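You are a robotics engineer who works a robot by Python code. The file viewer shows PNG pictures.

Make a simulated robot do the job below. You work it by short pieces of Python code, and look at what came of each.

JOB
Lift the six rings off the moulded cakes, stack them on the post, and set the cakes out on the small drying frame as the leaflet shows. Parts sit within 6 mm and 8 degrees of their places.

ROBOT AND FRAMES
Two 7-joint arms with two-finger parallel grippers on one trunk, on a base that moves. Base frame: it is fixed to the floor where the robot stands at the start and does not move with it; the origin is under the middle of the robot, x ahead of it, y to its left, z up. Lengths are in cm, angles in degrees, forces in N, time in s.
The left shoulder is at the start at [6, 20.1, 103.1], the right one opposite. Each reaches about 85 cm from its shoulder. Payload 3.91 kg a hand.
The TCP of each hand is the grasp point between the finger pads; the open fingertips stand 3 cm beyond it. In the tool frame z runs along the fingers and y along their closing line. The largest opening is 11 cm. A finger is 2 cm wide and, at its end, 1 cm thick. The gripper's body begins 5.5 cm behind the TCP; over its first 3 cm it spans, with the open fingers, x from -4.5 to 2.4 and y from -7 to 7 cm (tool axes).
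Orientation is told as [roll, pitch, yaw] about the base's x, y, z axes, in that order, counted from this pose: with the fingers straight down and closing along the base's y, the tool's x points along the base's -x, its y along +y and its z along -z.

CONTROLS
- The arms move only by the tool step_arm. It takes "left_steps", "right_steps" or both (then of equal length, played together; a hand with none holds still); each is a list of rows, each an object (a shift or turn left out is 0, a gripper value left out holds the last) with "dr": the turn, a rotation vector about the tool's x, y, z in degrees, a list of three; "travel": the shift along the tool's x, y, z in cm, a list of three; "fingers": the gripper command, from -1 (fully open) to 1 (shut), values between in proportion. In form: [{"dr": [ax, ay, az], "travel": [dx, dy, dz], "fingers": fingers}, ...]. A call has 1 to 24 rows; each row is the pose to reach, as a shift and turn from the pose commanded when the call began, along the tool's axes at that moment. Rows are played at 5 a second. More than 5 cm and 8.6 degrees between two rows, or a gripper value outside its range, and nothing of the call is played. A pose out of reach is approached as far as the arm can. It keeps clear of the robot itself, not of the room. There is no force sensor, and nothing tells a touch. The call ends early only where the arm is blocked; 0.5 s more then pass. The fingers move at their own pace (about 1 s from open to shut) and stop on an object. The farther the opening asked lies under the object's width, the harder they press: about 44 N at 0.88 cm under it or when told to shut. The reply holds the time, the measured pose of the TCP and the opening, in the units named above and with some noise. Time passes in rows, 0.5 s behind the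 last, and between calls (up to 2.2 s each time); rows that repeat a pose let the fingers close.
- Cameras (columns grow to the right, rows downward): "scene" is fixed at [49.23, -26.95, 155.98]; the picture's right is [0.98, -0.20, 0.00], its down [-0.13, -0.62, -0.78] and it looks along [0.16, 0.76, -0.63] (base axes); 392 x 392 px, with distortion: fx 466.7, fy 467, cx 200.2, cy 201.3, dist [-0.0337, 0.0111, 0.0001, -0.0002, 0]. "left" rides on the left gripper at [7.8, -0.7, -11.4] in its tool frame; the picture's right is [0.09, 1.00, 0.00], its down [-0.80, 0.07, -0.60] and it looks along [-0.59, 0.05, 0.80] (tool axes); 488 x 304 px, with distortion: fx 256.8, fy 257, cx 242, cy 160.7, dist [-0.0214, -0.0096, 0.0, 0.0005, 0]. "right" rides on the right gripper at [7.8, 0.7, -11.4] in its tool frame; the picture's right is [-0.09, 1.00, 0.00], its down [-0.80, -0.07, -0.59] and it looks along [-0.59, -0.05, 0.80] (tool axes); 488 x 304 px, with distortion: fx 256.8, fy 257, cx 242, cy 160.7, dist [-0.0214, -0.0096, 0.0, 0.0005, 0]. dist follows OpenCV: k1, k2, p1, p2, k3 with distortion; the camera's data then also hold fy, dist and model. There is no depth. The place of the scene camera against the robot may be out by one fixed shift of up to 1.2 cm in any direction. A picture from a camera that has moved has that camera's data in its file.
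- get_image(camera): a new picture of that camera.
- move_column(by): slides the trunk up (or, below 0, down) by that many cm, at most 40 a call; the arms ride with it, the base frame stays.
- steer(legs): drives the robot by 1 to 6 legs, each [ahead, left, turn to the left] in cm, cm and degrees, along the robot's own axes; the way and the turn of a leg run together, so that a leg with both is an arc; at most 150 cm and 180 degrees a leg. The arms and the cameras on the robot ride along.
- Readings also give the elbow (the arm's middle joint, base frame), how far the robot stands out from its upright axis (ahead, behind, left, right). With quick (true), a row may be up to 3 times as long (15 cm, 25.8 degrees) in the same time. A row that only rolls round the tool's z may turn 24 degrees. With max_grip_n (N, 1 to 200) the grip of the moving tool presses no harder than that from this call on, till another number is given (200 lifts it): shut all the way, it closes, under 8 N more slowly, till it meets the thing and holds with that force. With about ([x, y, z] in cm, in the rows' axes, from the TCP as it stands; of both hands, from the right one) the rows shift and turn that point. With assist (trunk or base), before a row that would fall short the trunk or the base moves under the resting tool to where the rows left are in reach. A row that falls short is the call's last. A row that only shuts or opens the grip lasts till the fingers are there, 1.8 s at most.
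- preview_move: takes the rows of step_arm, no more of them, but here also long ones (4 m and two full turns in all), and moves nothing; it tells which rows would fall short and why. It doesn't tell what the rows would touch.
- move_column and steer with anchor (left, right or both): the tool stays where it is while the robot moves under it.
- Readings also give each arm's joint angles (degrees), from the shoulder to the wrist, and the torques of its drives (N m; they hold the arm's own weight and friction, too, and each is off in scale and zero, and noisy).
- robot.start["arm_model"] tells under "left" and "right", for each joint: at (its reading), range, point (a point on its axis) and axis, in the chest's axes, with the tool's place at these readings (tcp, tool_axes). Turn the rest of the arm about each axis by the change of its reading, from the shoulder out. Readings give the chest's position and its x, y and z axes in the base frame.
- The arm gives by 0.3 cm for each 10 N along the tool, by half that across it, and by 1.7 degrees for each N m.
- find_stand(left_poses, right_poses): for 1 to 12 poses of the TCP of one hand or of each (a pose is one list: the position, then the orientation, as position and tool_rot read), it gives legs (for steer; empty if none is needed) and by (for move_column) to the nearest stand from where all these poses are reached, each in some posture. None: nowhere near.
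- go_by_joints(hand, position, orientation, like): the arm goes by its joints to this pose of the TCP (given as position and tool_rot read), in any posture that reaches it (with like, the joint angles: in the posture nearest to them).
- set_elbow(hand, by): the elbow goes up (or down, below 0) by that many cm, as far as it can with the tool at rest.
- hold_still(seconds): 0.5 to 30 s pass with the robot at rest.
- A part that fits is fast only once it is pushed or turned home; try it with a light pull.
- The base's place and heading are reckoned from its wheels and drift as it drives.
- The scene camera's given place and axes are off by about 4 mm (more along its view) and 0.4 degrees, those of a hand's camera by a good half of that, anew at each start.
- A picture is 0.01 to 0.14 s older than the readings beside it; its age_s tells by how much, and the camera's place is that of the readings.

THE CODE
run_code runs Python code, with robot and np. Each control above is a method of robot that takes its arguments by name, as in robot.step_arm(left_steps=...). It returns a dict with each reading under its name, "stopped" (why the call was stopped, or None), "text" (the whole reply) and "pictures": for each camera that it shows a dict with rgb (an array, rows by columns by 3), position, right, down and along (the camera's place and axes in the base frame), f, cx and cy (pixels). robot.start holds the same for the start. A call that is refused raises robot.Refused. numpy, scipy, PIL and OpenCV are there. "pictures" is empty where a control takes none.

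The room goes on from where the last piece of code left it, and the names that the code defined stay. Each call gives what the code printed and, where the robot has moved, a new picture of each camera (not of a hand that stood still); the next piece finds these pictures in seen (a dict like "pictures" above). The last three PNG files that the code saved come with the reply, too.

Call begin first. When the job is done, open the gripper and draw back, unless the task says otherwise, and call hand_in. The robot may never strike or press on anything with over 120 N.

Request:
begin()

```text
The code runs in /workdir/runs/start0.
t: 0.0
left_position: [39.23, 40.71, 106.71]
left_tool_rot: [-0.1, 0.1, 0.0]
left_opening: 11.02
left_joint angles: [17.8, 6.6, -0.5, 90.5, -19.4, 77.2, -14.9]
left_joint torques: [-2.11, -11.68, 2.95, -5.41, 0.06, -0.02, -0.03]
left_elbow: [10.0, 32.65, 134.32]
right_position: [30.26, 5.97, 108.67]
right_tool_rot: [-0.1, 0.0, -0.1]
right_opening: 11.01
right_joint angles: [-45.1, 24.8, 12.0, 94.6, -16.2, 78.7, 62.5]
right_joint torques: [-2.32, -12.29, 1.34, -5.18, 0.26, 0.04, 0.02]
right_elbow: [16.08, -21.37, 135.26]
trunk travel left (down, up): [-47.5, 11.5]
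robot x, y, heading: [0.08, -0.02, 0.0]
stands out: [43.8, 28.7, 47.7, 29.8]
chest position: [0.14, 0.05, 103.06]
chest axes: [[1.0, 0.0, -0.0013], [0.0, 1.0, -0.001], [0.0013, 0.001, 1.0]]
at 0 s; pictures: scene, right, left
```

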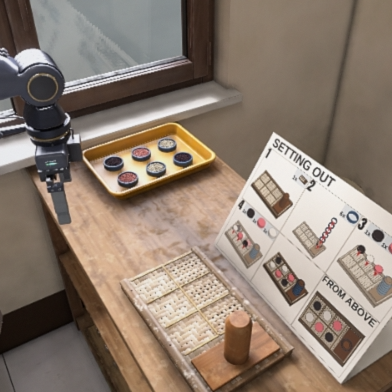

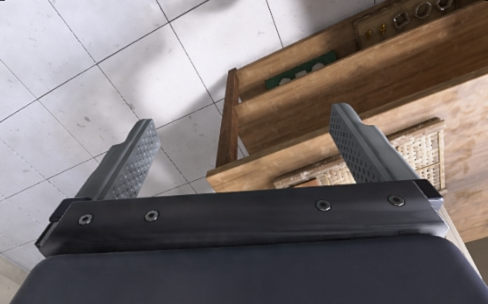

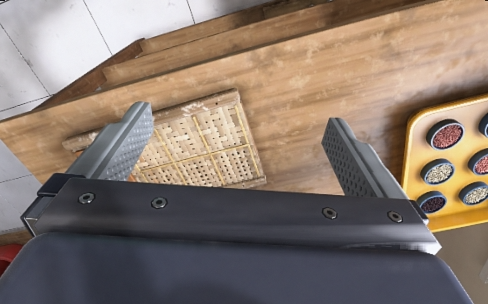

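```python
import numpy as np, cv2
from PIL import Image
print(robot.start.keys())
P=robot.start['pictures']
for k,v in P.items():
    print(k,{a:(b if a!='rgb' else b.shape) for a,b in v.items()})
def save(img,name,s=3,crop=None):
    if crop: img=img[crop[1]:crop[3],crop[0]:crop[2]]
    Image.fromarray(cv2.resize(np.ascontiguousarray(img),None,fx=s,fy=s,interpolation=cv2.INTER_CUBIC)).save(name)
save(P['scene']['rgb'],'s.png',3)
save(P['scene']['rgb'],'leaf.png',6,(205,120,392,392))
print(robot.start['arm_model'])
print(robot.start['text'])
```

```text
dict_keys(['stopped', 'text', 't', 'left_position', 'left_tool_rot', 'left_opening', 'left_joint angles', 'left_joint torques', 'left_elbow', 'right_position', 'right_tool_rot', 'right_opening', 'right_joint angles', 'right_joint torques', 'right_elbow', 'trunk travel left (down, up)', 'robot x, y, heading', 'stands out', 'chest position', 'chest axes', 'pictures', 'arm_model'])
scene {'position': array([ 49.23, -26.95, 155.98]), 'right': array([ 0.9794, -0.2019,  0.    ]), 'down': array([-0.1271, -0.6165, -0.777 ]), 'along': array([ 0.1569,  0.761 , -0.6295]), 'f': 466.7, 'cx': 200.2, 'cy': 201.3, 'fy': 467.0, 'dist': array([-0.0337,  0.0111,  0.0001, -0.0002,  0.    ]), 'model': 'radial', 'age_s': 0.105, 'rgb': (392, 392, 3)}
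right {'position': array([ 22.53,   6.65, 120.26]), 'right': array([ 0.0885,  0.9961, -0.0016]), 'down': array([ 0.8012, -0.0702,  0.5943]), 'along': array([ 0.5918, -0.0538, -0.8042]), 'f': 256.8, 'cx': 242.0, 'cy': 160.7, 'fy': 257.0, 'dist': array([-0.0214, -0.0096,  0.    ,  0.0005,  0.    ]), 'model': 'radial', 'age_s': 0.102, 'rgb': (304, 488, 3)}
left {'position': array([ 31.47,  40.09, 118.17]), 'right': array([-8.730e-02,  9.962e-01, -8.000e-04]), 'down': array([0.8016, 0.0707, 0.5936]), 'along': array([ 0.5913,  0.0512, -0.8048]), 'f': 256.8, 'cx': 242.0, 'cy': 160.7, 'fy': 257.0, 'dist': array([-0.0214, -0.0096,  0.    ,  0.0005,  0.    ]), 'model': 'radial', 'age_s': 0.119, 'rgb': (304, 488, 3)}
{'left': {'at': [17.79, 6.57, -0.53, 90.47, -19.44, 77.15, -14.92], 'range': [[-129.0, 129.0], [-84.0, 118.0], [-147.0, 147.0], [2.0, 152.0], [-164.0, 164.0], [-115.0, 115.0], [-172.0, 172.0]], 'point': [[5.89, 14.54, -15.07], [5.87, 20.04, 0.05], [6.96, 23.82, 9.4], [9.51, 32.63, 31.2], [18.92, 35.14, 29.0], [38.91, 40.47, 24.32], [38.93, 40.48, 17.32]], 'axis': [[-0.0012, 0.342, 0.9397], [-0.3051, 0.8948, -0.326], [-0.1077, -0.3726, -0.9217], [-0.3138, 0.8925, -0.3241], [-0.9425, -0.2513, 0.2206], [-0.2575, 0.9663, 0.0006], [-0.0016, -0.001, 1.0]], 'slides': [False, False, False, False, False, False, False], 'tcp': [38.95, 40.49, 3.82], 'tool_axes': [[-1.0, 0.0001, -0.0016], [0.0001, 1.0, 0.001], [0.0016, 0.001, -1.0]]}, 'right': {'at': [-45.09, 24.8, 12.05, 94.6, -16.19, 78.72, 62.45], 'range': [[-129.0, 129.0], [-84.0, 118.0], [-147.0, 147.0], [2.0, 152.0], [-164.0, 164.0], [-115.0, 115.0], [-172.0, 172.0]], 'point': [[5.89, -14.71, -15.1], [5.87, -20.24, 0.01], [8.86, -20.58, 9.69], [15.84, -21.36, 32.29], [20.37, -12.68, 30.35], [30.0, 5.77, 26.24], [30.01, 5.78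, 19.24]], 'axis': [[0.0012, 0.3438, -0.9391], [-0.7085, 0.663, 0.2418], [0.295, -0.0331, 0.955], [-0.8267, 0.4923, 0.2724], [0.4539, 0.8697, -0.194], [-0.8866, 0.4625, -0.0011], [0.0017, 0.0009, -1.0]], 'slides': [False, False, False, False, False, False, False], 'tcp': [30.04, 5.79, 5.74], 'tool_axes': [[-1.0, 0.0001, -0.0017], [0.0001, 1.0, 0.0009], [0.0017, 0.0009, -1.0]]}}
t: 0.0
left_position: [39.23, 40.71, 106.71]
left_tool_rot: [-0.1, 0.1, 0.0]
left_opening: 11.02
left_joint angles: [17.8, 6.6, -0.5, 90.5, -19.4, 77.2, -14.9]
left_joint torques: [-2.11, -11.68, 2.95, -5.41, 0.06, -0.02, -0.03]
left_elbow: [10.0, 32.65, 134.32]
right_position: [30.26, 5.97, 108.67]
right_tool_rot: [-0.1, 0.0, -0.1]
right_opening: 11.01
right_joint angles: [-45.1, 24.8, 12.0, 94.6, -16.2, 78.7, 62.5]
right_joint torques: [-2.32, -12.29, 1.34, -5.18, 0.26, 0.04, 0.02]
right_elbow: [16.08, -21.37, 135.26]
trunk travel left (down, up): [-47.5, 11.5]
robot x, y, heading: [0.08, -0.02, 0.0]
stands out: [43.8, 28.7, 47.7, 29.8]
chest position: [0.14, 0.05, 103.06]
chest axes: [[1.0, 0.0, -0.0013], [0.0, 1.0, -0.001], [0.0013, 0.001, 1.0]]
at 0 s; pictures: s.png, leaf.png
```

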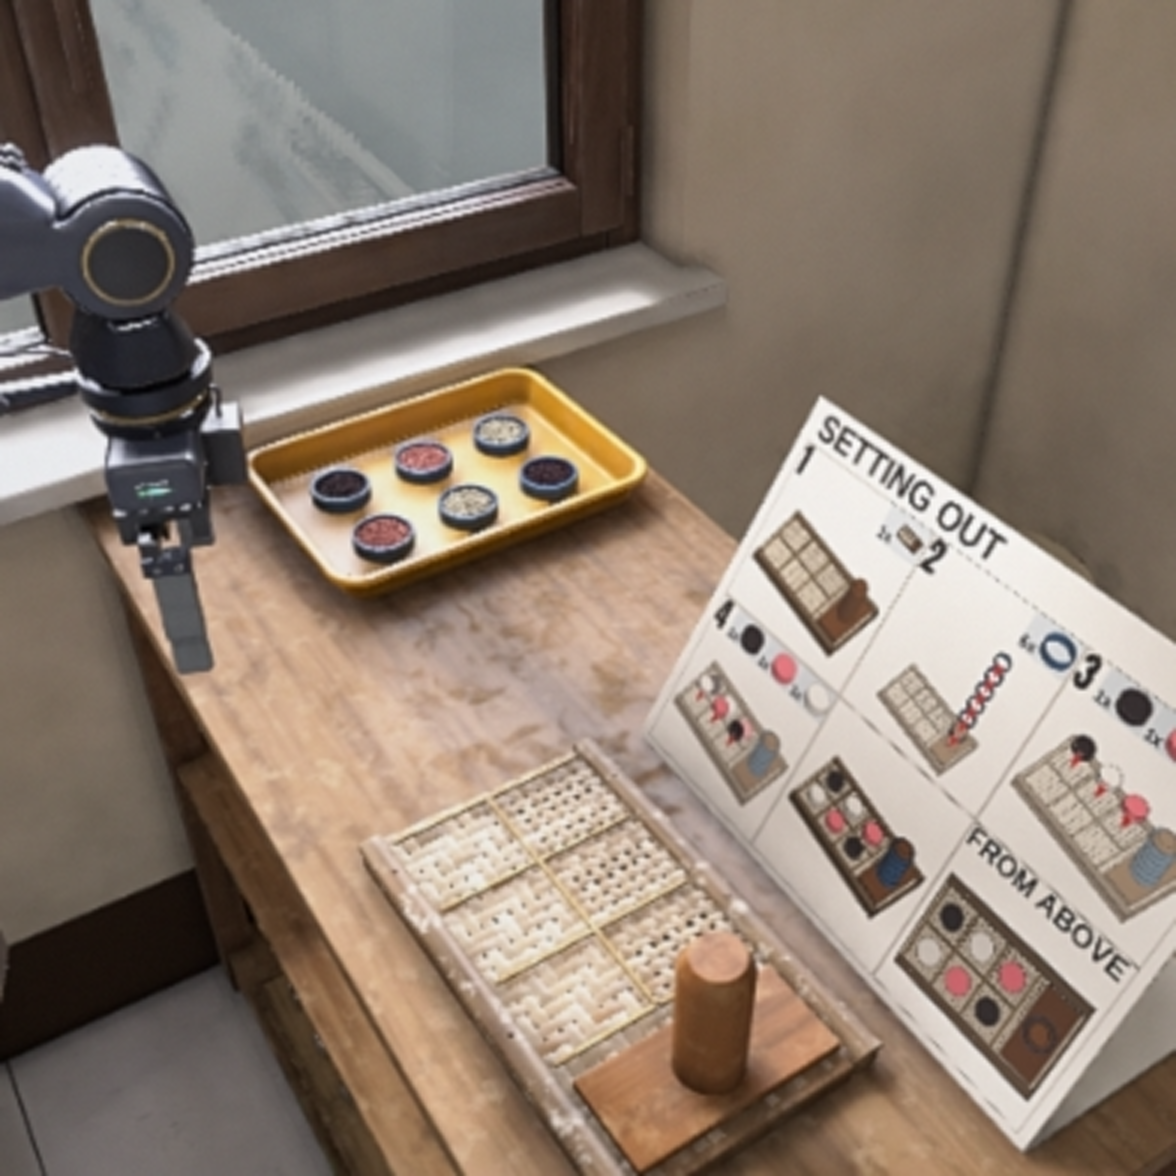

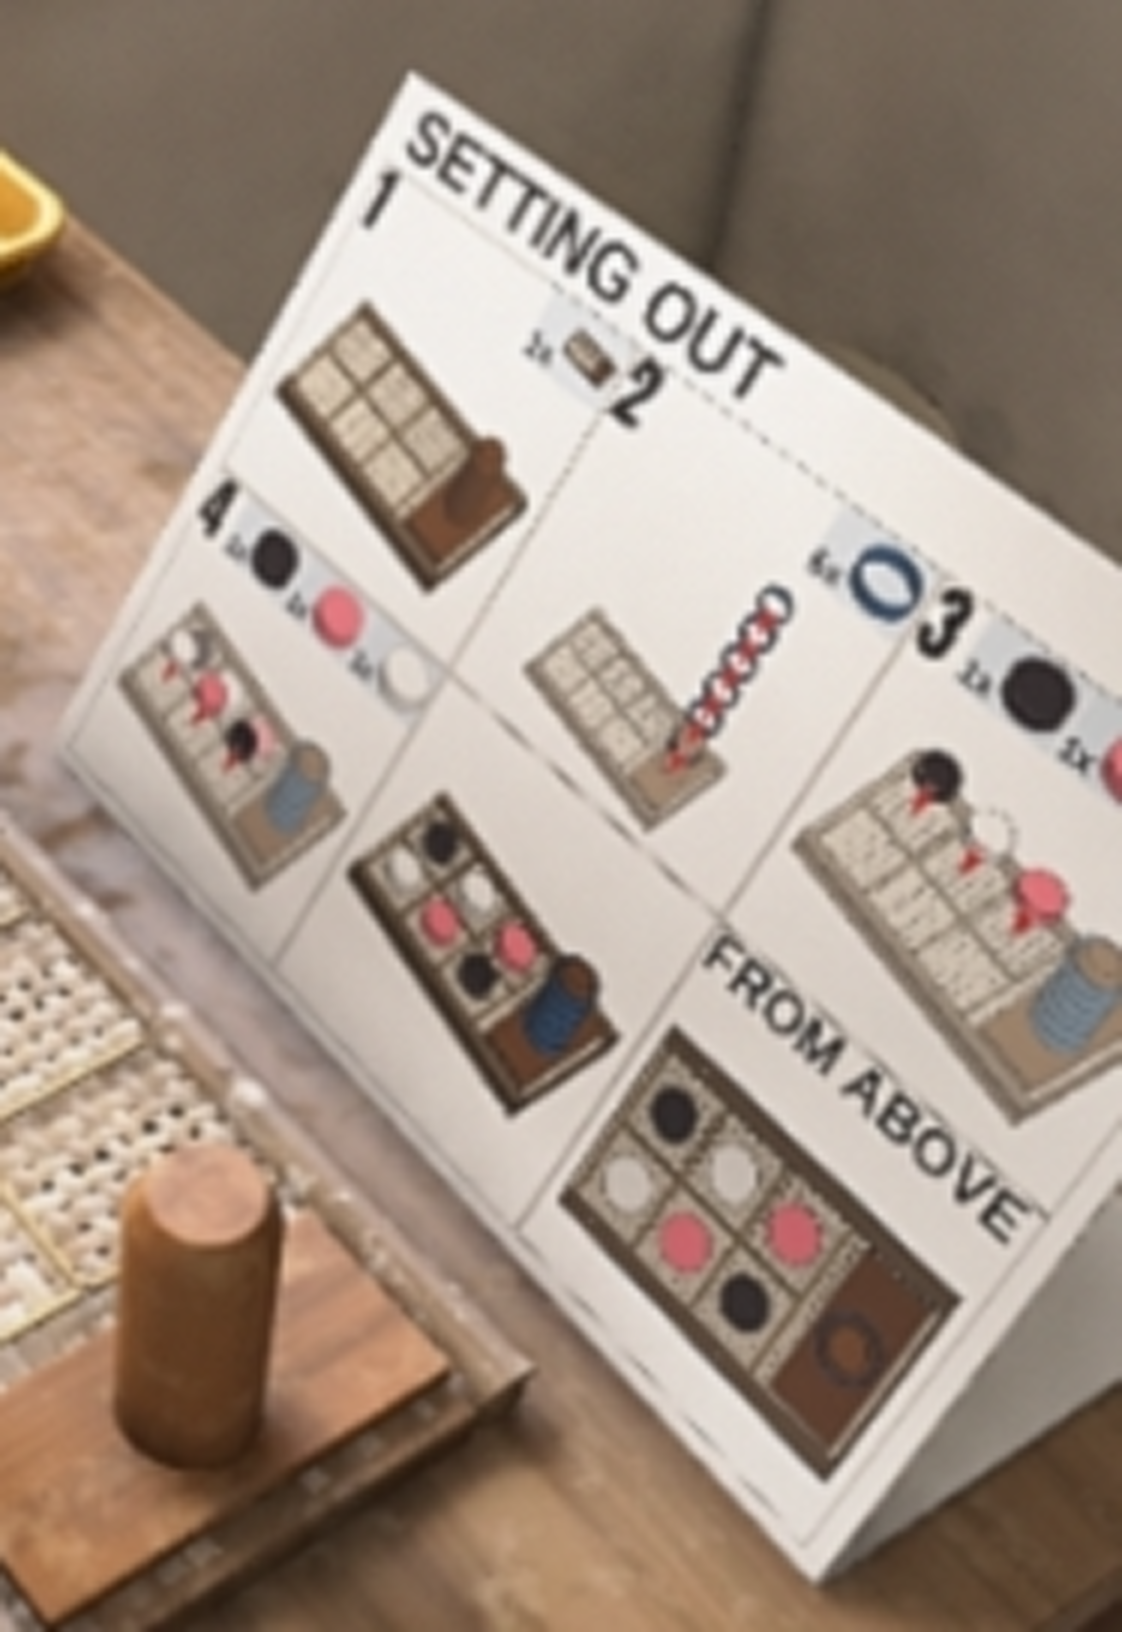

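```python
from scipy.spatial.transform import Rotation as Rot
def Kof(c): return np.array([[c['f'],0,c['cx']],[0,c['fy'],c['cy']],[0,0,1]])
def Rof(c): return np.array([c['right'],c['down'],c['along']]).T
def ray(c,uv):
    p=cv2.undistortPoints(np.array(uv,float).reshape(-1,1,2),Kof(c),np.array(c['dist'])).reshape(-1,2)
    d=np.c_[p,np.ones(len(p))]@Rof(c).T
    d/=np.linalg.norm(d,axis=1,keepdims=True)
    return d[0] if np.ndim(uv)==1 else d
def onz(c,uv,z):
    d=ray(c,uv); o=np.array(c['position'])
    if d.ndim==1: return o+d*(z-o[2])/d[2]
    return o+d*((z-o[2])/d[:,2])[:,None]
def proj(c,X):
    X=np.array(X,float); one=X.ndim==1
    Y=(X.reshape(-1,3)-c['position'])@Rof(c)
    uv,_=cv2.projectPoints(Y,np.zeros(3),np.zeros(3),Kof(c),np.array(c['dist']))
    uv=uv.reshape(-1,2)
    return uv[0] if one else uv
def tri(obs):
    A=np.zeros((3,3));b=np.zeros(3)
    for c,uv in obs:
        d=ray(c,uv);M=np.eye(3)-np.outer(d,d);A+=M;b+=M@c['position']
    X=np.linalg.solve(A,b)
    return X,[np.round(proj(c,X)-uv,1) for c,uv in obs]
np.set_printoptions(precision=2,suppress=True,linewidth=160)
S0,L0,R0=P['scene'],P['left'],P['right']
for a,b in [((128,179),(445,134)),((156,168),(437,171)),((183,158),(432,203)),((121,282),(237,90)),((193,248),(266,181))]:
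    print(tri([(S0,a),(L0,b)]))
save(L0['rgb'],'l.png',3);save(R0['rgb'],'r.png',3)
```

```text
(array([50.52, 76.87, 80.78]), [array([-0.4,  1.1]), array([1.3, 1.5])])
(array([58.58, 80.14, 80.78]), [array([-0.4,  1.9]), array([2.1, 2.1])])
(array([66.94, 83.8 , 80.68]), [array([-0.2,  1.6]), array([1.8, 1.6])])
(array([45.98, 40.63, 80.86]), [array([-0.6,  0.5]), array([0.4, 1.1])])
(array([62.91, 47.36, 81.23]), [array([ 0.1, -0.2]), array([-0.1, -0.3])])
at 0 s; pictures: l.png, r.png
```

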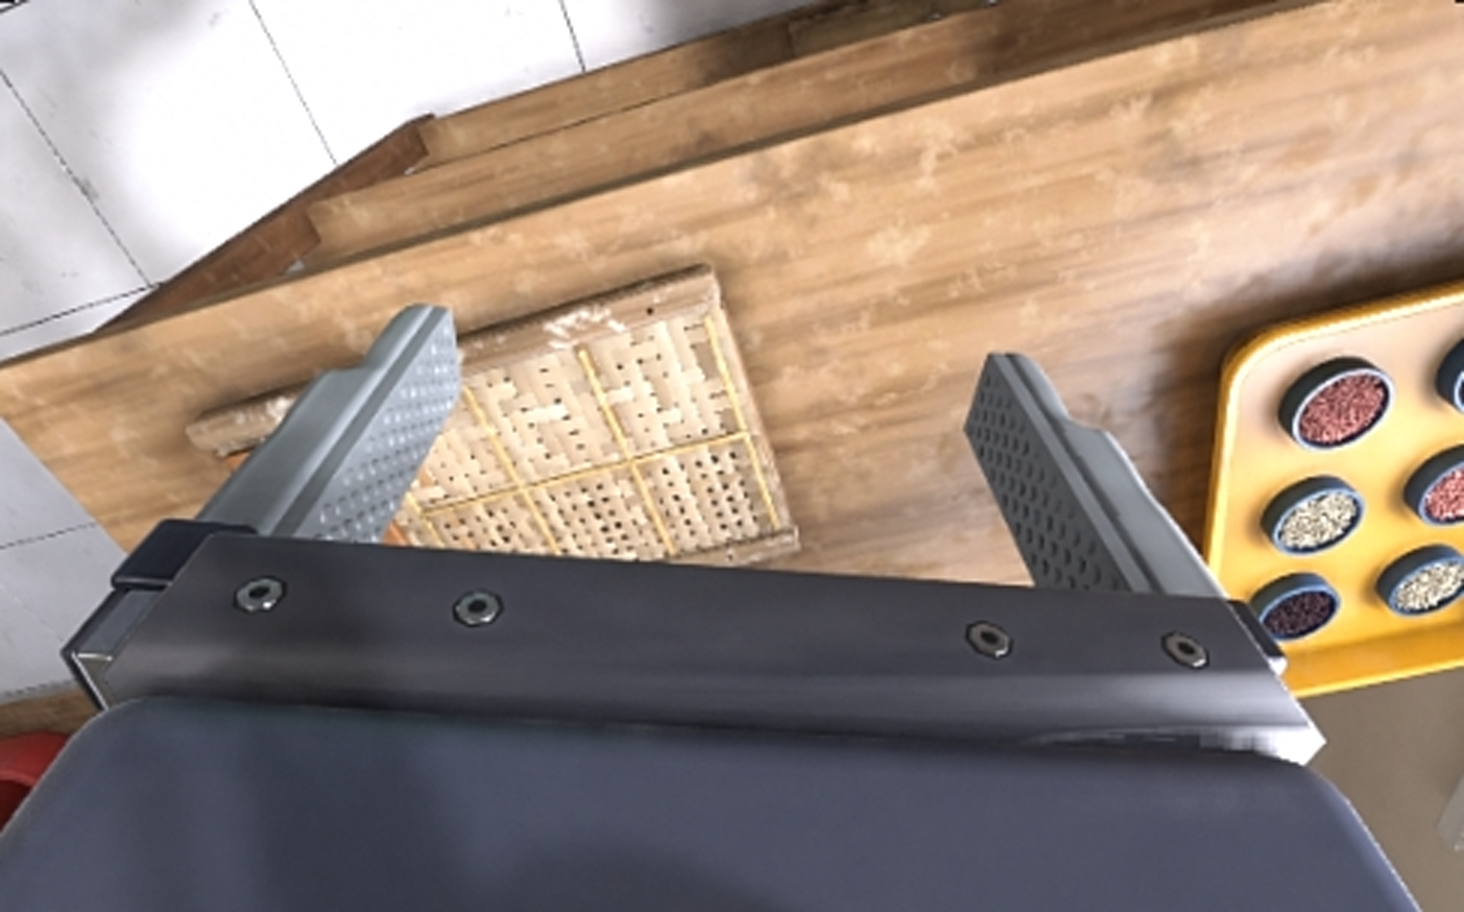

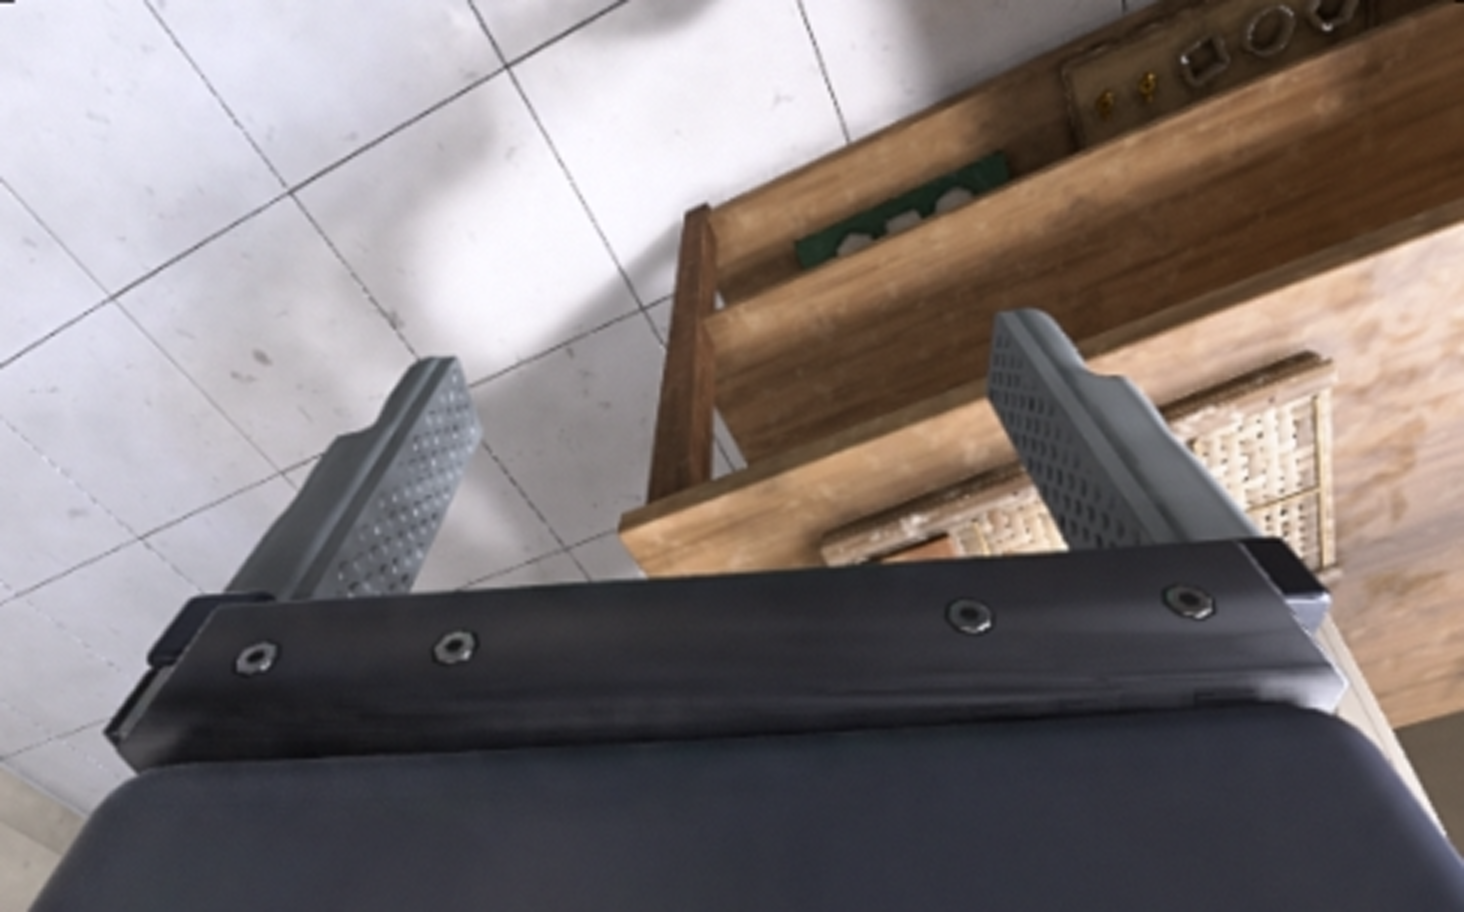

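```python
for n,uv,z in [('table FL',(27,169),79),('table front',(80,296),79),('table front2',(125,390),79),('table back',(218,157),79),('table back2',(250,185),79),
 ('tray1',(83,152),82),('tray2',(176,122),82),('tray3',(215,156),82),('tray4',(115,196),82),
 ('leaf bl',(215,246),79),('leaf br',(342,383),79),('post base',(237,353),81.5),('fr',(293,349),81)]:
    print(n,onz(S0,uv,z))
for uv in [(128,179),(156,168),(183,159),(113,162),(141,153),(166,144)]: print(onz(S0,uv,81))
print(onz(R0,(207,176),79),onz(R0,(487,75),79),onz(L0,(0,123),79),onz(L0,(440,0),79))
for z in (88,90,92,94): print(onz(S0,(239,319),z))
for z in (95,100,105): print(onz(S0,(273,132),z))
```

```text
table FL [22.57 90.64 79.  ]
table front [37.3  40.27 79.  ]
table front2 [44.88 17.28 79.  ]
table back [77.81 85.49 79.  ]
table back2 [83.21 70.3  79.  ]
tray1 [38.93 91.61 82.  ]
tray2 [ 68.22 103.38  82.  ]
tray3 [75.97 81.79 82.  ]
tray4 [46.77 68.99 82.  ]
leaf bl [68.46 49.12 79.  ]
leaf br [82.77 10.75 79.  ]
post base [65.51 18.95 81.5 ]
fr [75.94 17.95 81.  ]
[50.67 77.06 81.  ]
[58.79 80.69 81.  ]
[66.97 83.6  81.  ]
[47.15 86.14 81.  ]
[55.47 89.19 81.  ]
[63.37 92.59 81.  ]
[56.21 -3.76 79.  ] [38.96 45.57 79.  ] [55.79 -0.6  79.  ] [31.6 66.4 79. ]
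[66.22 21.49 88.  ]
[65.72 20.07 90.  ]
[65.22 18.64 92.  ]
[64.72 17.22 94.  ]
[88.24 70.46 95.  ]
[ 85.04  62.47 100.  ]
[ 81.84  54.49 105.  ]
at 0 s; pictures: none, as the robot has not moved
```

```python
import time
RD=np.diag([-1.,1,-1])
def Rrpy(rpy): return Rot.from_euler('xyz',rpy,degrees=True).as_matrix()@RD
def rpyR(R): return Rot.from_matrix(R@RD.T).as_euler('xyz',degrees=True)
last=dict(robot.start)
def upd(r):
    for k,v in r.items():
        if k!='pictures': last[k]=v
    if r.get('stopped'): print('STOPPED:',r['stopped'])
    return r
def pose(h): return np.array(last[h+'_position'],float),Rrpy(last[h+'_tool_rot'])
def mkrows(h,pos,rpy=None,step=3.0,astep=7.0,fingers=None,start=None):
    p0,R0_=pose(h) if start is None else start
    R1=R0_ if rpy is None else Rrpy(rpy)
    d=R0_.T@(np.array(pos,float)-p0); rv=Rot.from_matrix(R0_.T@R1).as_rotvec(degrees=True)
    n=max(1,int(np.ceil(max(np.linalg.norm(d)/step,np.linalg.norm(rv)/astep))))
    rows=[]
    for i in range(1,n+1):
        row={'travel':(d*i/n).tolist(),'dr':(rv*i/n).tolist()}
        if fingers is not None: row['fingers']=fingers
        rows.append(row)
    return rows
def go(h,pos,rpy=None,step=3.0,astep=7.0,fingers=None,**kw):
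    for it in range(6):
        rows=mkrows(h,pos,rpy,step,astep,fingers)
        r=upd(robot.step_arm(**{h+'_steps':rows[:24]},**kw))
        if len(rows)<=24 or r.get('stopped'): break
    return r
def st(h='left'): print(h,last[h+'_position'],last[h+'_tool_rot'],'open',last[h+'_opening'],'q',last[h+'_joint angles'],'t',last['t'])
r=go('right',[32,4,110],[0,35,0]); print(r['text'])
```

```text
t: 1.7
left_position: [39.22, 40.74, 106.71]
left_tool_rot: [-0.1, 0.1, 0.0]
left_opening: 11.02
left_joint angles: [17.8, 6.5, -0.6, 90.5, -19.4, 77.2, -15.0]
left_joint torques: [-2.24, -11.97, 2.88, -5.08, 0.07, 0.04, -0.03]
left_elbow: [9.46, 32.54, 134.23]
right_position: [32.0, 4.01, 110.01]
right_tool_rot: [0.2, 34.9, 0.0]
right_opening: 11.01
right_joint angles: [-31.4, 37.1, 12.5, 77.9, 3.9, 103.5, 50.0]
right_joint torques: [-4.15, -17.61, 1.76, -4.72, 0.66, 0.24, 0.04]
right_elbow: [23.37, -19.48, 132.26]
right joints allow a turn about the tool's z of: [150.0, -260.0]
trunk travel left (down, up): [-47.5, 11.5]
robot x, y, heading: [0.08, -0.02, 0.0]
stands out: [50.2, 28.7, 47.7, 29.6]
chest position: [0.18, 0.05, 103.06]
chest axes: [[1.0, 0.0, -0.0016], [0.0, 1.0, -0.001], [0.0016, 0.001, 1.0]]
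at 2 s; pictures: scene, right
```

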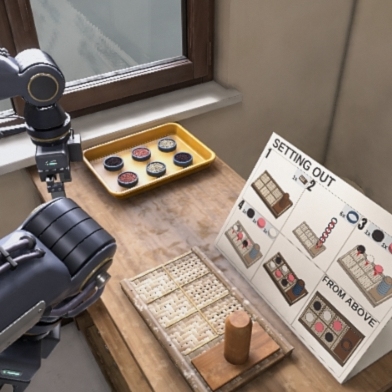

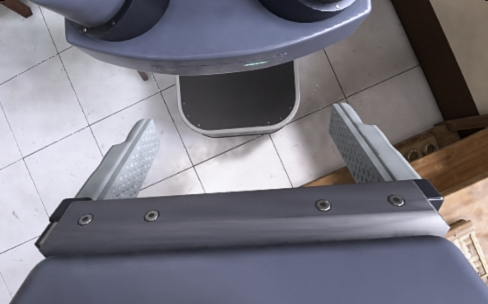

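```python
c=seen['right']; print(c['position']); save(c['rgb'],'r.png',3)
for z in (0,15,25,35):
    print(z,[onz(c,uv,z) for uv in [(240,136),(178,100),(299,100),(200,133),(280,130)]])
print('wall',onz(c,(400,0),0),onz(c,(440,115),0))
for z in (75,85,90,95): print('chest',z,onz(c,(230,74),z),onz(c,(68,40),z),onz(c,(370,10),z))
print('leg',onz(R0,(233,70),0),onz(R0,(233,70),15))
a=np.radians(19.8); U=np.array([np.cos(a),np.sin(a),0]);V=np.array([-np.sin(a),np.cos(a),0])
def uv_(X): return np.array([X@U,X@V,X[2]])
print(uv_(onz(c,(400,0),0)),uv_(onz(c,(440,115),0)))
print('sill',[uv_(onz(S0,(0,176),z)) for z in (85,90,95)],[uv_(onz(S0,(241,100),z)) for z in (85,90,95)])
print('wall base',uv_(onz(S0,(0,355),0)),uv_(onz(S0,(72,322),0)))
```

```text
[ 32.26   4.69 123.77]
0 [array([23.45, -1.73,  0.  ]), array([  3.66, -30.57,   0.  ]), array([ 8.6 , 27.54,  0.  ]), array([ 20.49, -21.02,   0.  ]), array([22.08, 17.57,  0.  ])]
15 [array([24.52, -0.95, 15.  ]), array([  7.12, -26.3 ,  15.  ]), array([11.47, 24.77, 15.  ]), array([ 21.91, -17.9 ,  15.  ]), array([23.31, 16.01, 15.  ])]
25 [array([25.23, -0.43, 25.  ]), array([  9.43, -23.45,  25.  ]), array([13.38, 22.92, 25.  ]), array([ 22.87, -15.82,  25.  ]), array([24.14, 14.97, 25.  ])]
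35 [array([25.94,  0.09, 35.  ]), array([ 11.75, -20.6 ,  35.  ]), array([15.29, 21.08, 35.  ]), array([ 23.82, -13.75,  35.  ]), array([24.96, 13.93, 35.  ])]
wall [-34.6   78.17   0.  ] [20.73 92.93  0.  ]
chest 75 [16.96  1.14 75.  ] [  7.12 -30.49  75.  ] [ 7.35 27.96 75.  ]
chest 85 [20.1   1.87 85.  ] [ 12.28 -23.28  85.  ] [12.46 23.19 85.  ]
chest 90 [21.67  2.23 90.  ] [ 14.86 -19.67  90.  ] [15.01 20.8  90.  ]
chest 95 [23.24  2.6  95.  ] [ 17.43 -16.06  95.  ] [17.57 18.42 95.  ]
leg [58.7  -0.94  0.  ] [54.19  0.01 15.  ]
[-6.08 85.27  0.  ] [50.99 80.41  0.  ]
sill [array([43.87, 68.85, 85.  ]), array([43.4 , 61.04, 90.  ]), array([42.93, 53.23, 95.  ])] [array([122.17,  71.05,  85.  ]), array([116.19,  63.09,  90.  ]), array([110.2 ,  55.12,  95.  ])]
wall base [24.4  82.81  0.  ] [53.1  83.21  0.  ]
at 2 s; pictures: r.png
```

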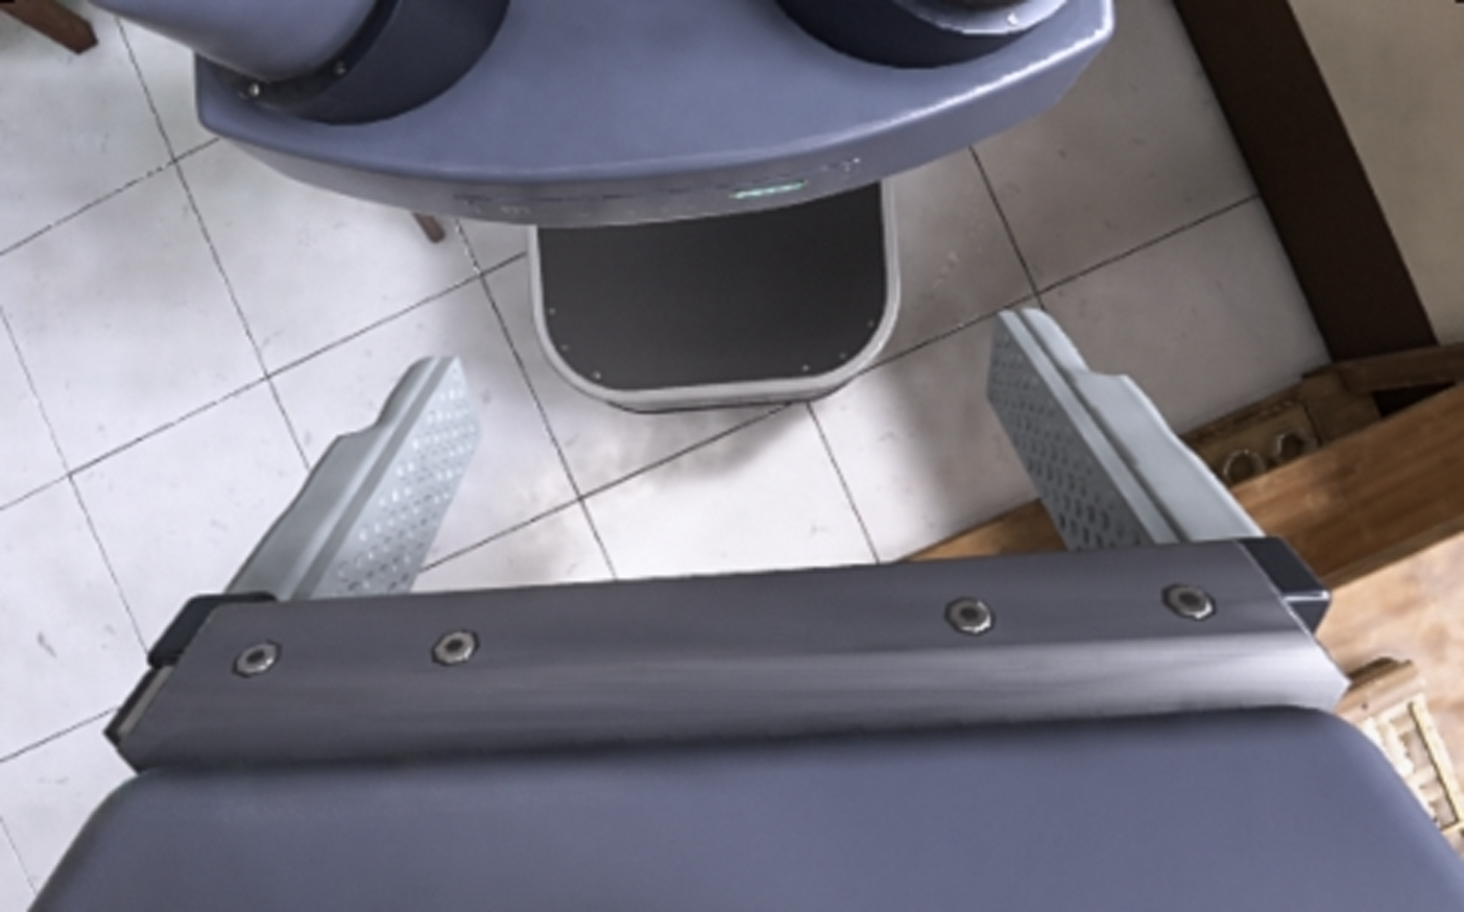

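```python
r=go('right',[30,-8,110],[0,0,0])
r=go('left',[42,52,112],[0,-15,70]); st()
L1=robot.get_image(camera='left')['pictures']['left']; save(L1['rgb'],'l.png',3)
```

```text
left [41.98, 51.92, 111.93] [-0.3, -15.0, 70.3] open 11.02 q [16.9, 10.5, -9.1, 74.0, -26.9, 75.9, 45.8] t 7.2
at 7 s; pictures: scene, right, left, l.png
```

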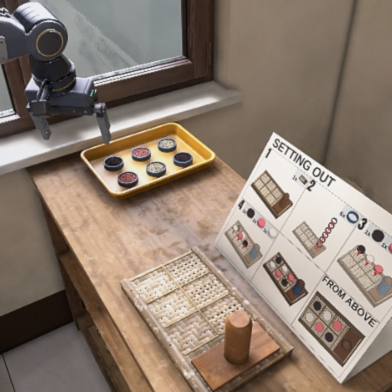

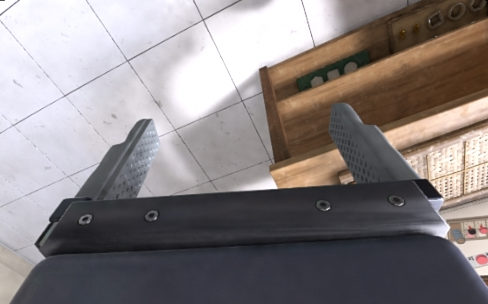

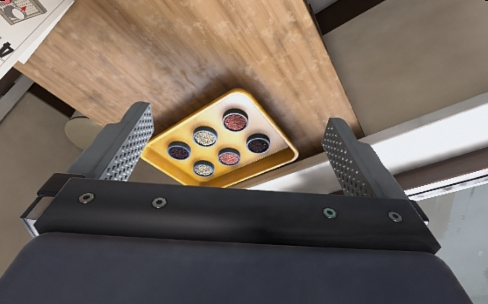

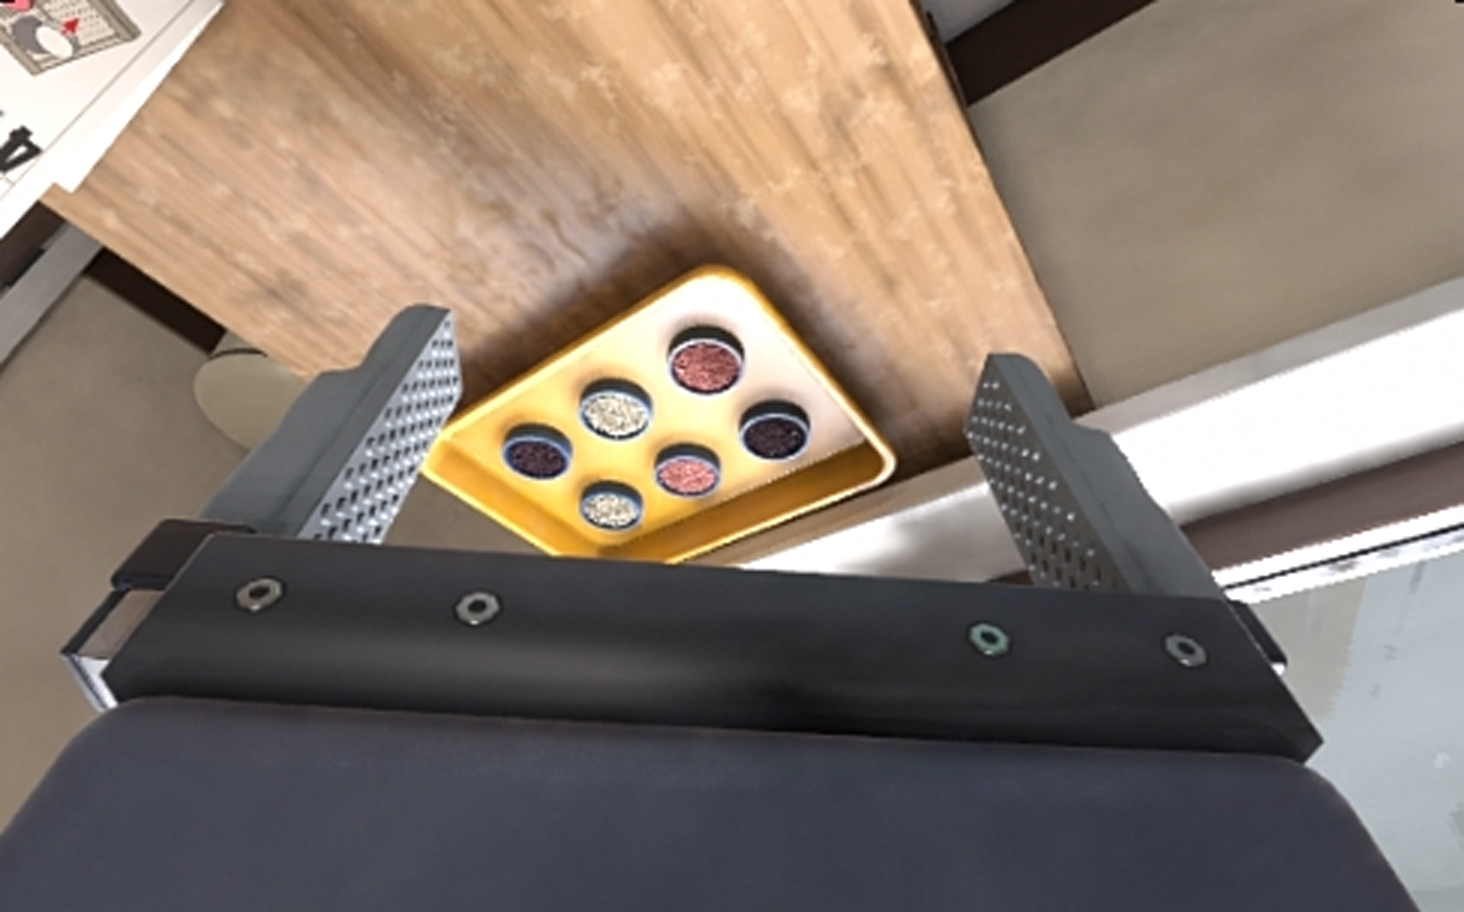

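```python
S1=seen['scene']
def vz(c,uv):
    d=ray(c,uv);o=np.array(c['position']);return np.array([o@V,o[2]]),np.array([d@V,d[2]])
def isect(a,b):
    t=np.linalg.solve(np.c_[a[1],-b[1]],b[0]-a[0]);return a[0]+t[0]*a[1]
for s,l in [((26,167.5),(1090/3,412/3)),((100,145),(900/3,485/3)),((26,159),(1464/3,308/3)),((100,137),(800/3,555/3))]:
    print(isect(vz(S1,s),vz(L1,l)))
for s,l in [((128,179),(706/3,366/3)),((113,162),(775/3,435/3)),((183,159),(537/3,458/3)),((166,144),(611/3,511/3))]:
    X,e=tri([(S1,s),(L1,l)]);print(uv_(X),e)
print(tri([(L0,(446,136)),(L1,(706/3,366/3))]),tri([(L0,(438,173)),(L1,(616/3,414/3))]))
print('tableedge',uv_(onz(L1,(1085/3,410/3),79)),uv_(onz(L1,(915/3,0),79)))
for z in (82,83): print('tray',[uv_(onz(L1,np.array(p)/3,z)) for p in [(715,265),(897,468),(420,465),(690,560)]])
save(S1['rgb'],'s.png',5,(0,70,260,220))
```

```text
[71.46 83.53]
[72.66 82.84]
[70.22 86.85]
[78.05 82.13]
[73.73 54.98 81.35] [array([ 0.3, -0.3]), array([ 0.3, -0.5])]
[72.49 61.91 83.24] [array([ 0.1, -0.1]), array([ 0.1, -0.1])]
[91.23 55.77 81.17] [array([ 0., -0.]), array([ 0. , -0.1])]
[89.78 63.33 82.5 ] [array([-0.1,  0.4]), array([-0.1,  0.4])]
(array([51.62, 78.92, 78.82]), [array([ 0.6, -0. ]), array([-0.2, -0.4])]) (array([60.07, 82.26, 78.7 ]), [array([0.7, 0. ]), array([-0.3, -0.4])])
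tableedge [53.37 76.48 79.  ] [52.41 42.69 79.  ]
tray [array([68.23, 48.23, 82.  ]), array([67.22, 71.58, 82.  ]), array([99.09, 50.58, 82.  ]), array([88.99, 73.49, 82.  ])]
tray [array([67.79, 47.67, 83.  ]), array([66.8 , 70.42, 83.  ]), array([97.86, 49.96, 83.  ]), array([88.01, 72.28, 83.  ])]
at 7 s; pictures: s.png
```

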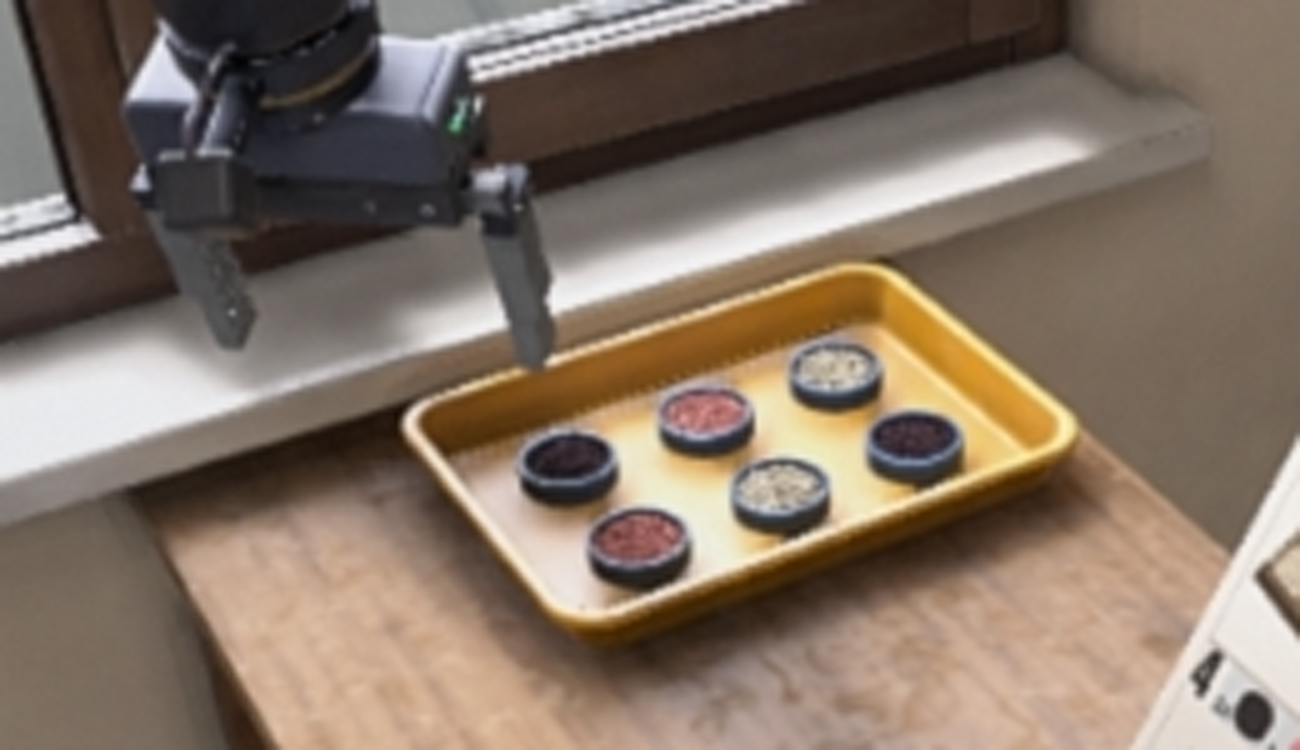

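```python
r=go('left',[36,36,112],[0,0,45])
tgt=16*U+31*V; h=np.radians(-25)
d=np.array([[np.cos(h),np.sin(h)],[-np.sin(h),np.cos(h)]])@tgt[:2]; print(tgt,d)
r=upd(robot.steer(legs=[[0,0,-25],[float(d[0]),float(d[1]),0]])); print(r['text'])
```

```text
[ 4.55 34.59  0.  ] [-10.49  33.27]
t: 12.7
left_position: [52.87, 51.45, 112.28]
left_tool_rot: [0.2, 0.1, 19.3]
left_opening: 11.02
left_joint angles: [7.9, -1.7, -0.7, 92.5, -20.0, 86.5, 36.9]
left_joint torques: [-1.49, -7.72, 2.99, -5.46, 0.07, 0.0, -0.03]
left_elbow: [22.9, 60.53, 134.48]
right_position: [28.53, 14.22, 110.0]
right_tool_rot: [-0.2, 0.2, -25.1]
right_opening: 11.01
right_joint angles: [-31.0, 4.8, 10.6, 107.8, -15.9, 81.6, 45.7]
right_joint torques: [-1.68, -6.01, 1.23, -5.63, 0.26, 0.08, 0.05]
right_elbow: [-0.27, 3.39, 134.97]
trunk travel left (down, up): [-47.5, 11.5]
robot x, y, heading: [4.88, 34.36, -25.3]
stands out: [41.6, 28.7, 41.7, 37.7]
chest position: [5.05, 34.37, 103.08]
chest axes: [[0.9026, -0.4306, -0.001], [0.4306, 0.9026, -0.0007], [0.0012, 0.0002, 1.0]]
at 13 s; pictures: scene, right, left
```

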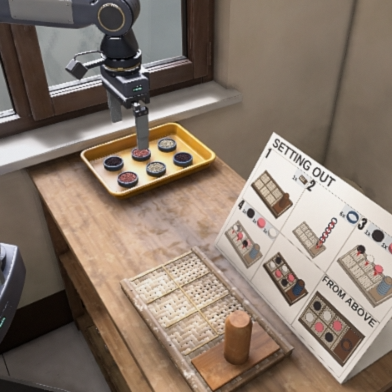

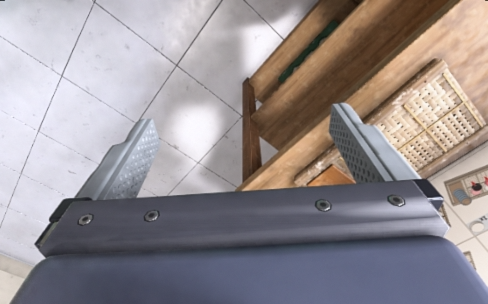

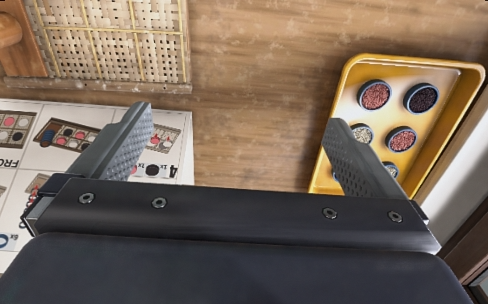

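```python
L2=seen['left']; save(L2['rgb'],'l.png',3)
def W(u,v,z): return u*U+v*V+np.array([0,0,z])
for p in [W(91,66,95),W(91,66,82),W(91,56,82),W(68,-4,98),W(68,-4,85)]:
    rows=mkrows('left',p,[0,0,20],step=1000,astep=1000)
    print(p,robot.preview_move(left_steps=rows)['text'])
for s,l in [((100,145),(425,200)),((100,145),(487,85))]:
    print(isect(vz(S1,s),vz(L2,l)))
```

```text
[63.26 92.92 95.  ] every row is in reach
[63.26 92.92 82.  ] every row is in reach
[66.65 83.51 82.  ] every row is in reach
[65.33 19.27 98.  ] every row is in reach
[65.33 19.27 85.  ] every row is in reach
[79.16 78.7 ]
[70.79 84.03]
at 13 s; pictures: scene, l.png
```

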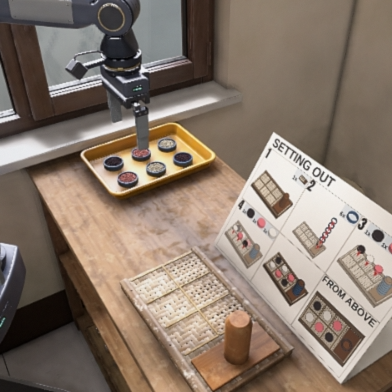

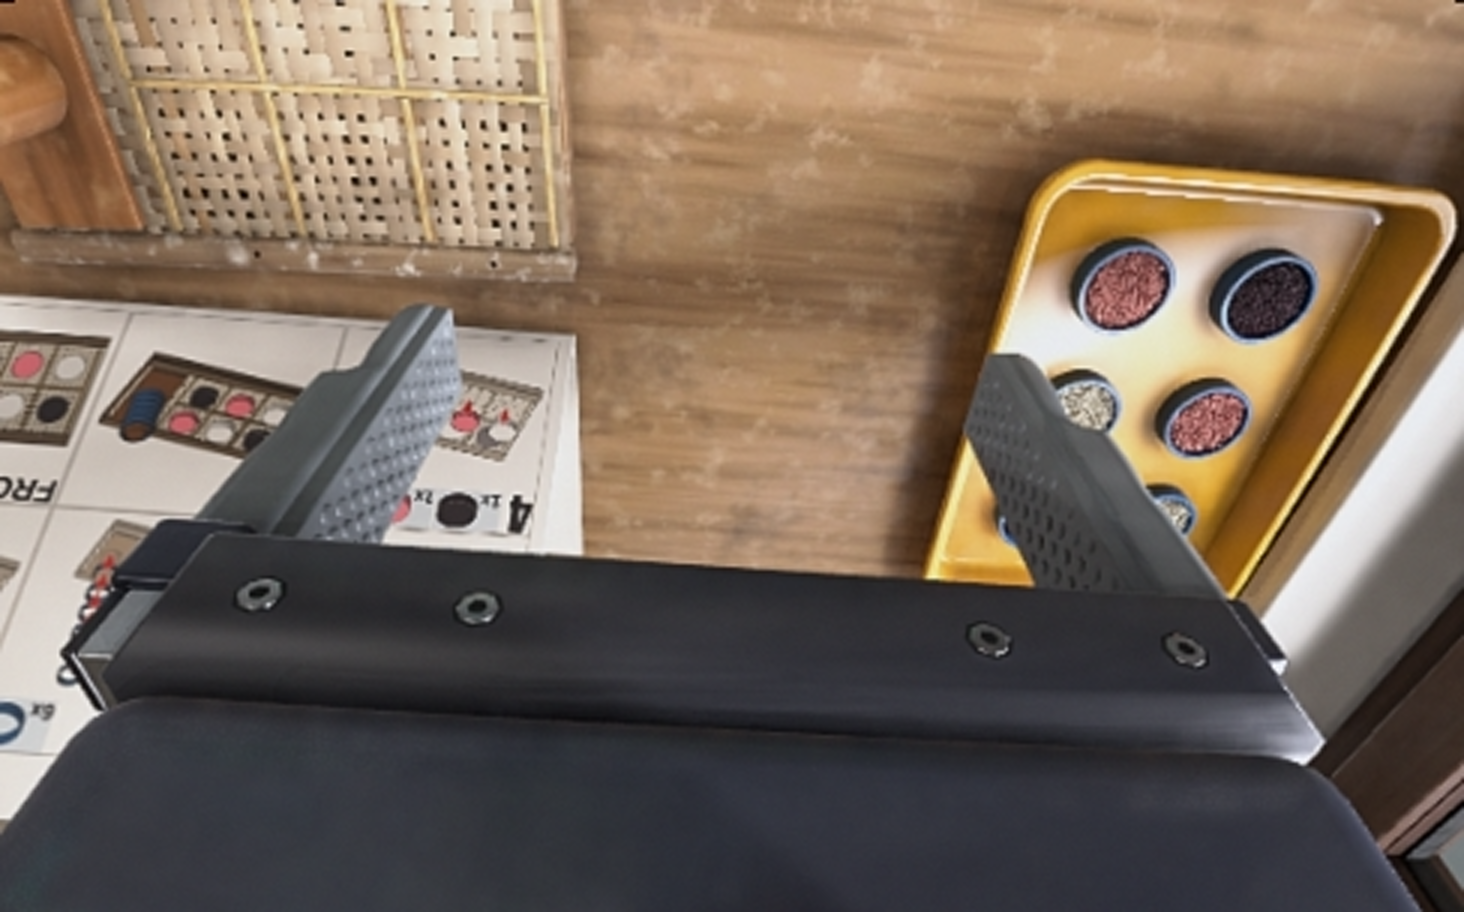

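```python
views=[]
def shot(cam='left',keep=True,wait=True):
    if wait: upd(robot.hold_still(seconds=0.5))
    r=robot.get_image(camera=cam); upd(r); c=dict(r['pictures'][cam])
    c['cam']=cam
    if cam!='scene':
        c['tp'],c['tR']=pose(cam); c['open']=last[cam+'_opening']
    if keep: views.append(c)
    return c
r=go('left',W(68,3,108),[0,-22,20]); st()
c=shot(); save(np.rot90(c['rgb'],2),'l.png',3)
```

```text
left [62.86, 25.87, 108.05] [0.2, -22.0, 19.7] open 11.02 q [-15.6, 31.2, 6.8, 76.3, -44.1, 75.3, 76.5] t 15.7
at 16 s; pictures: scene, left, l.png
```

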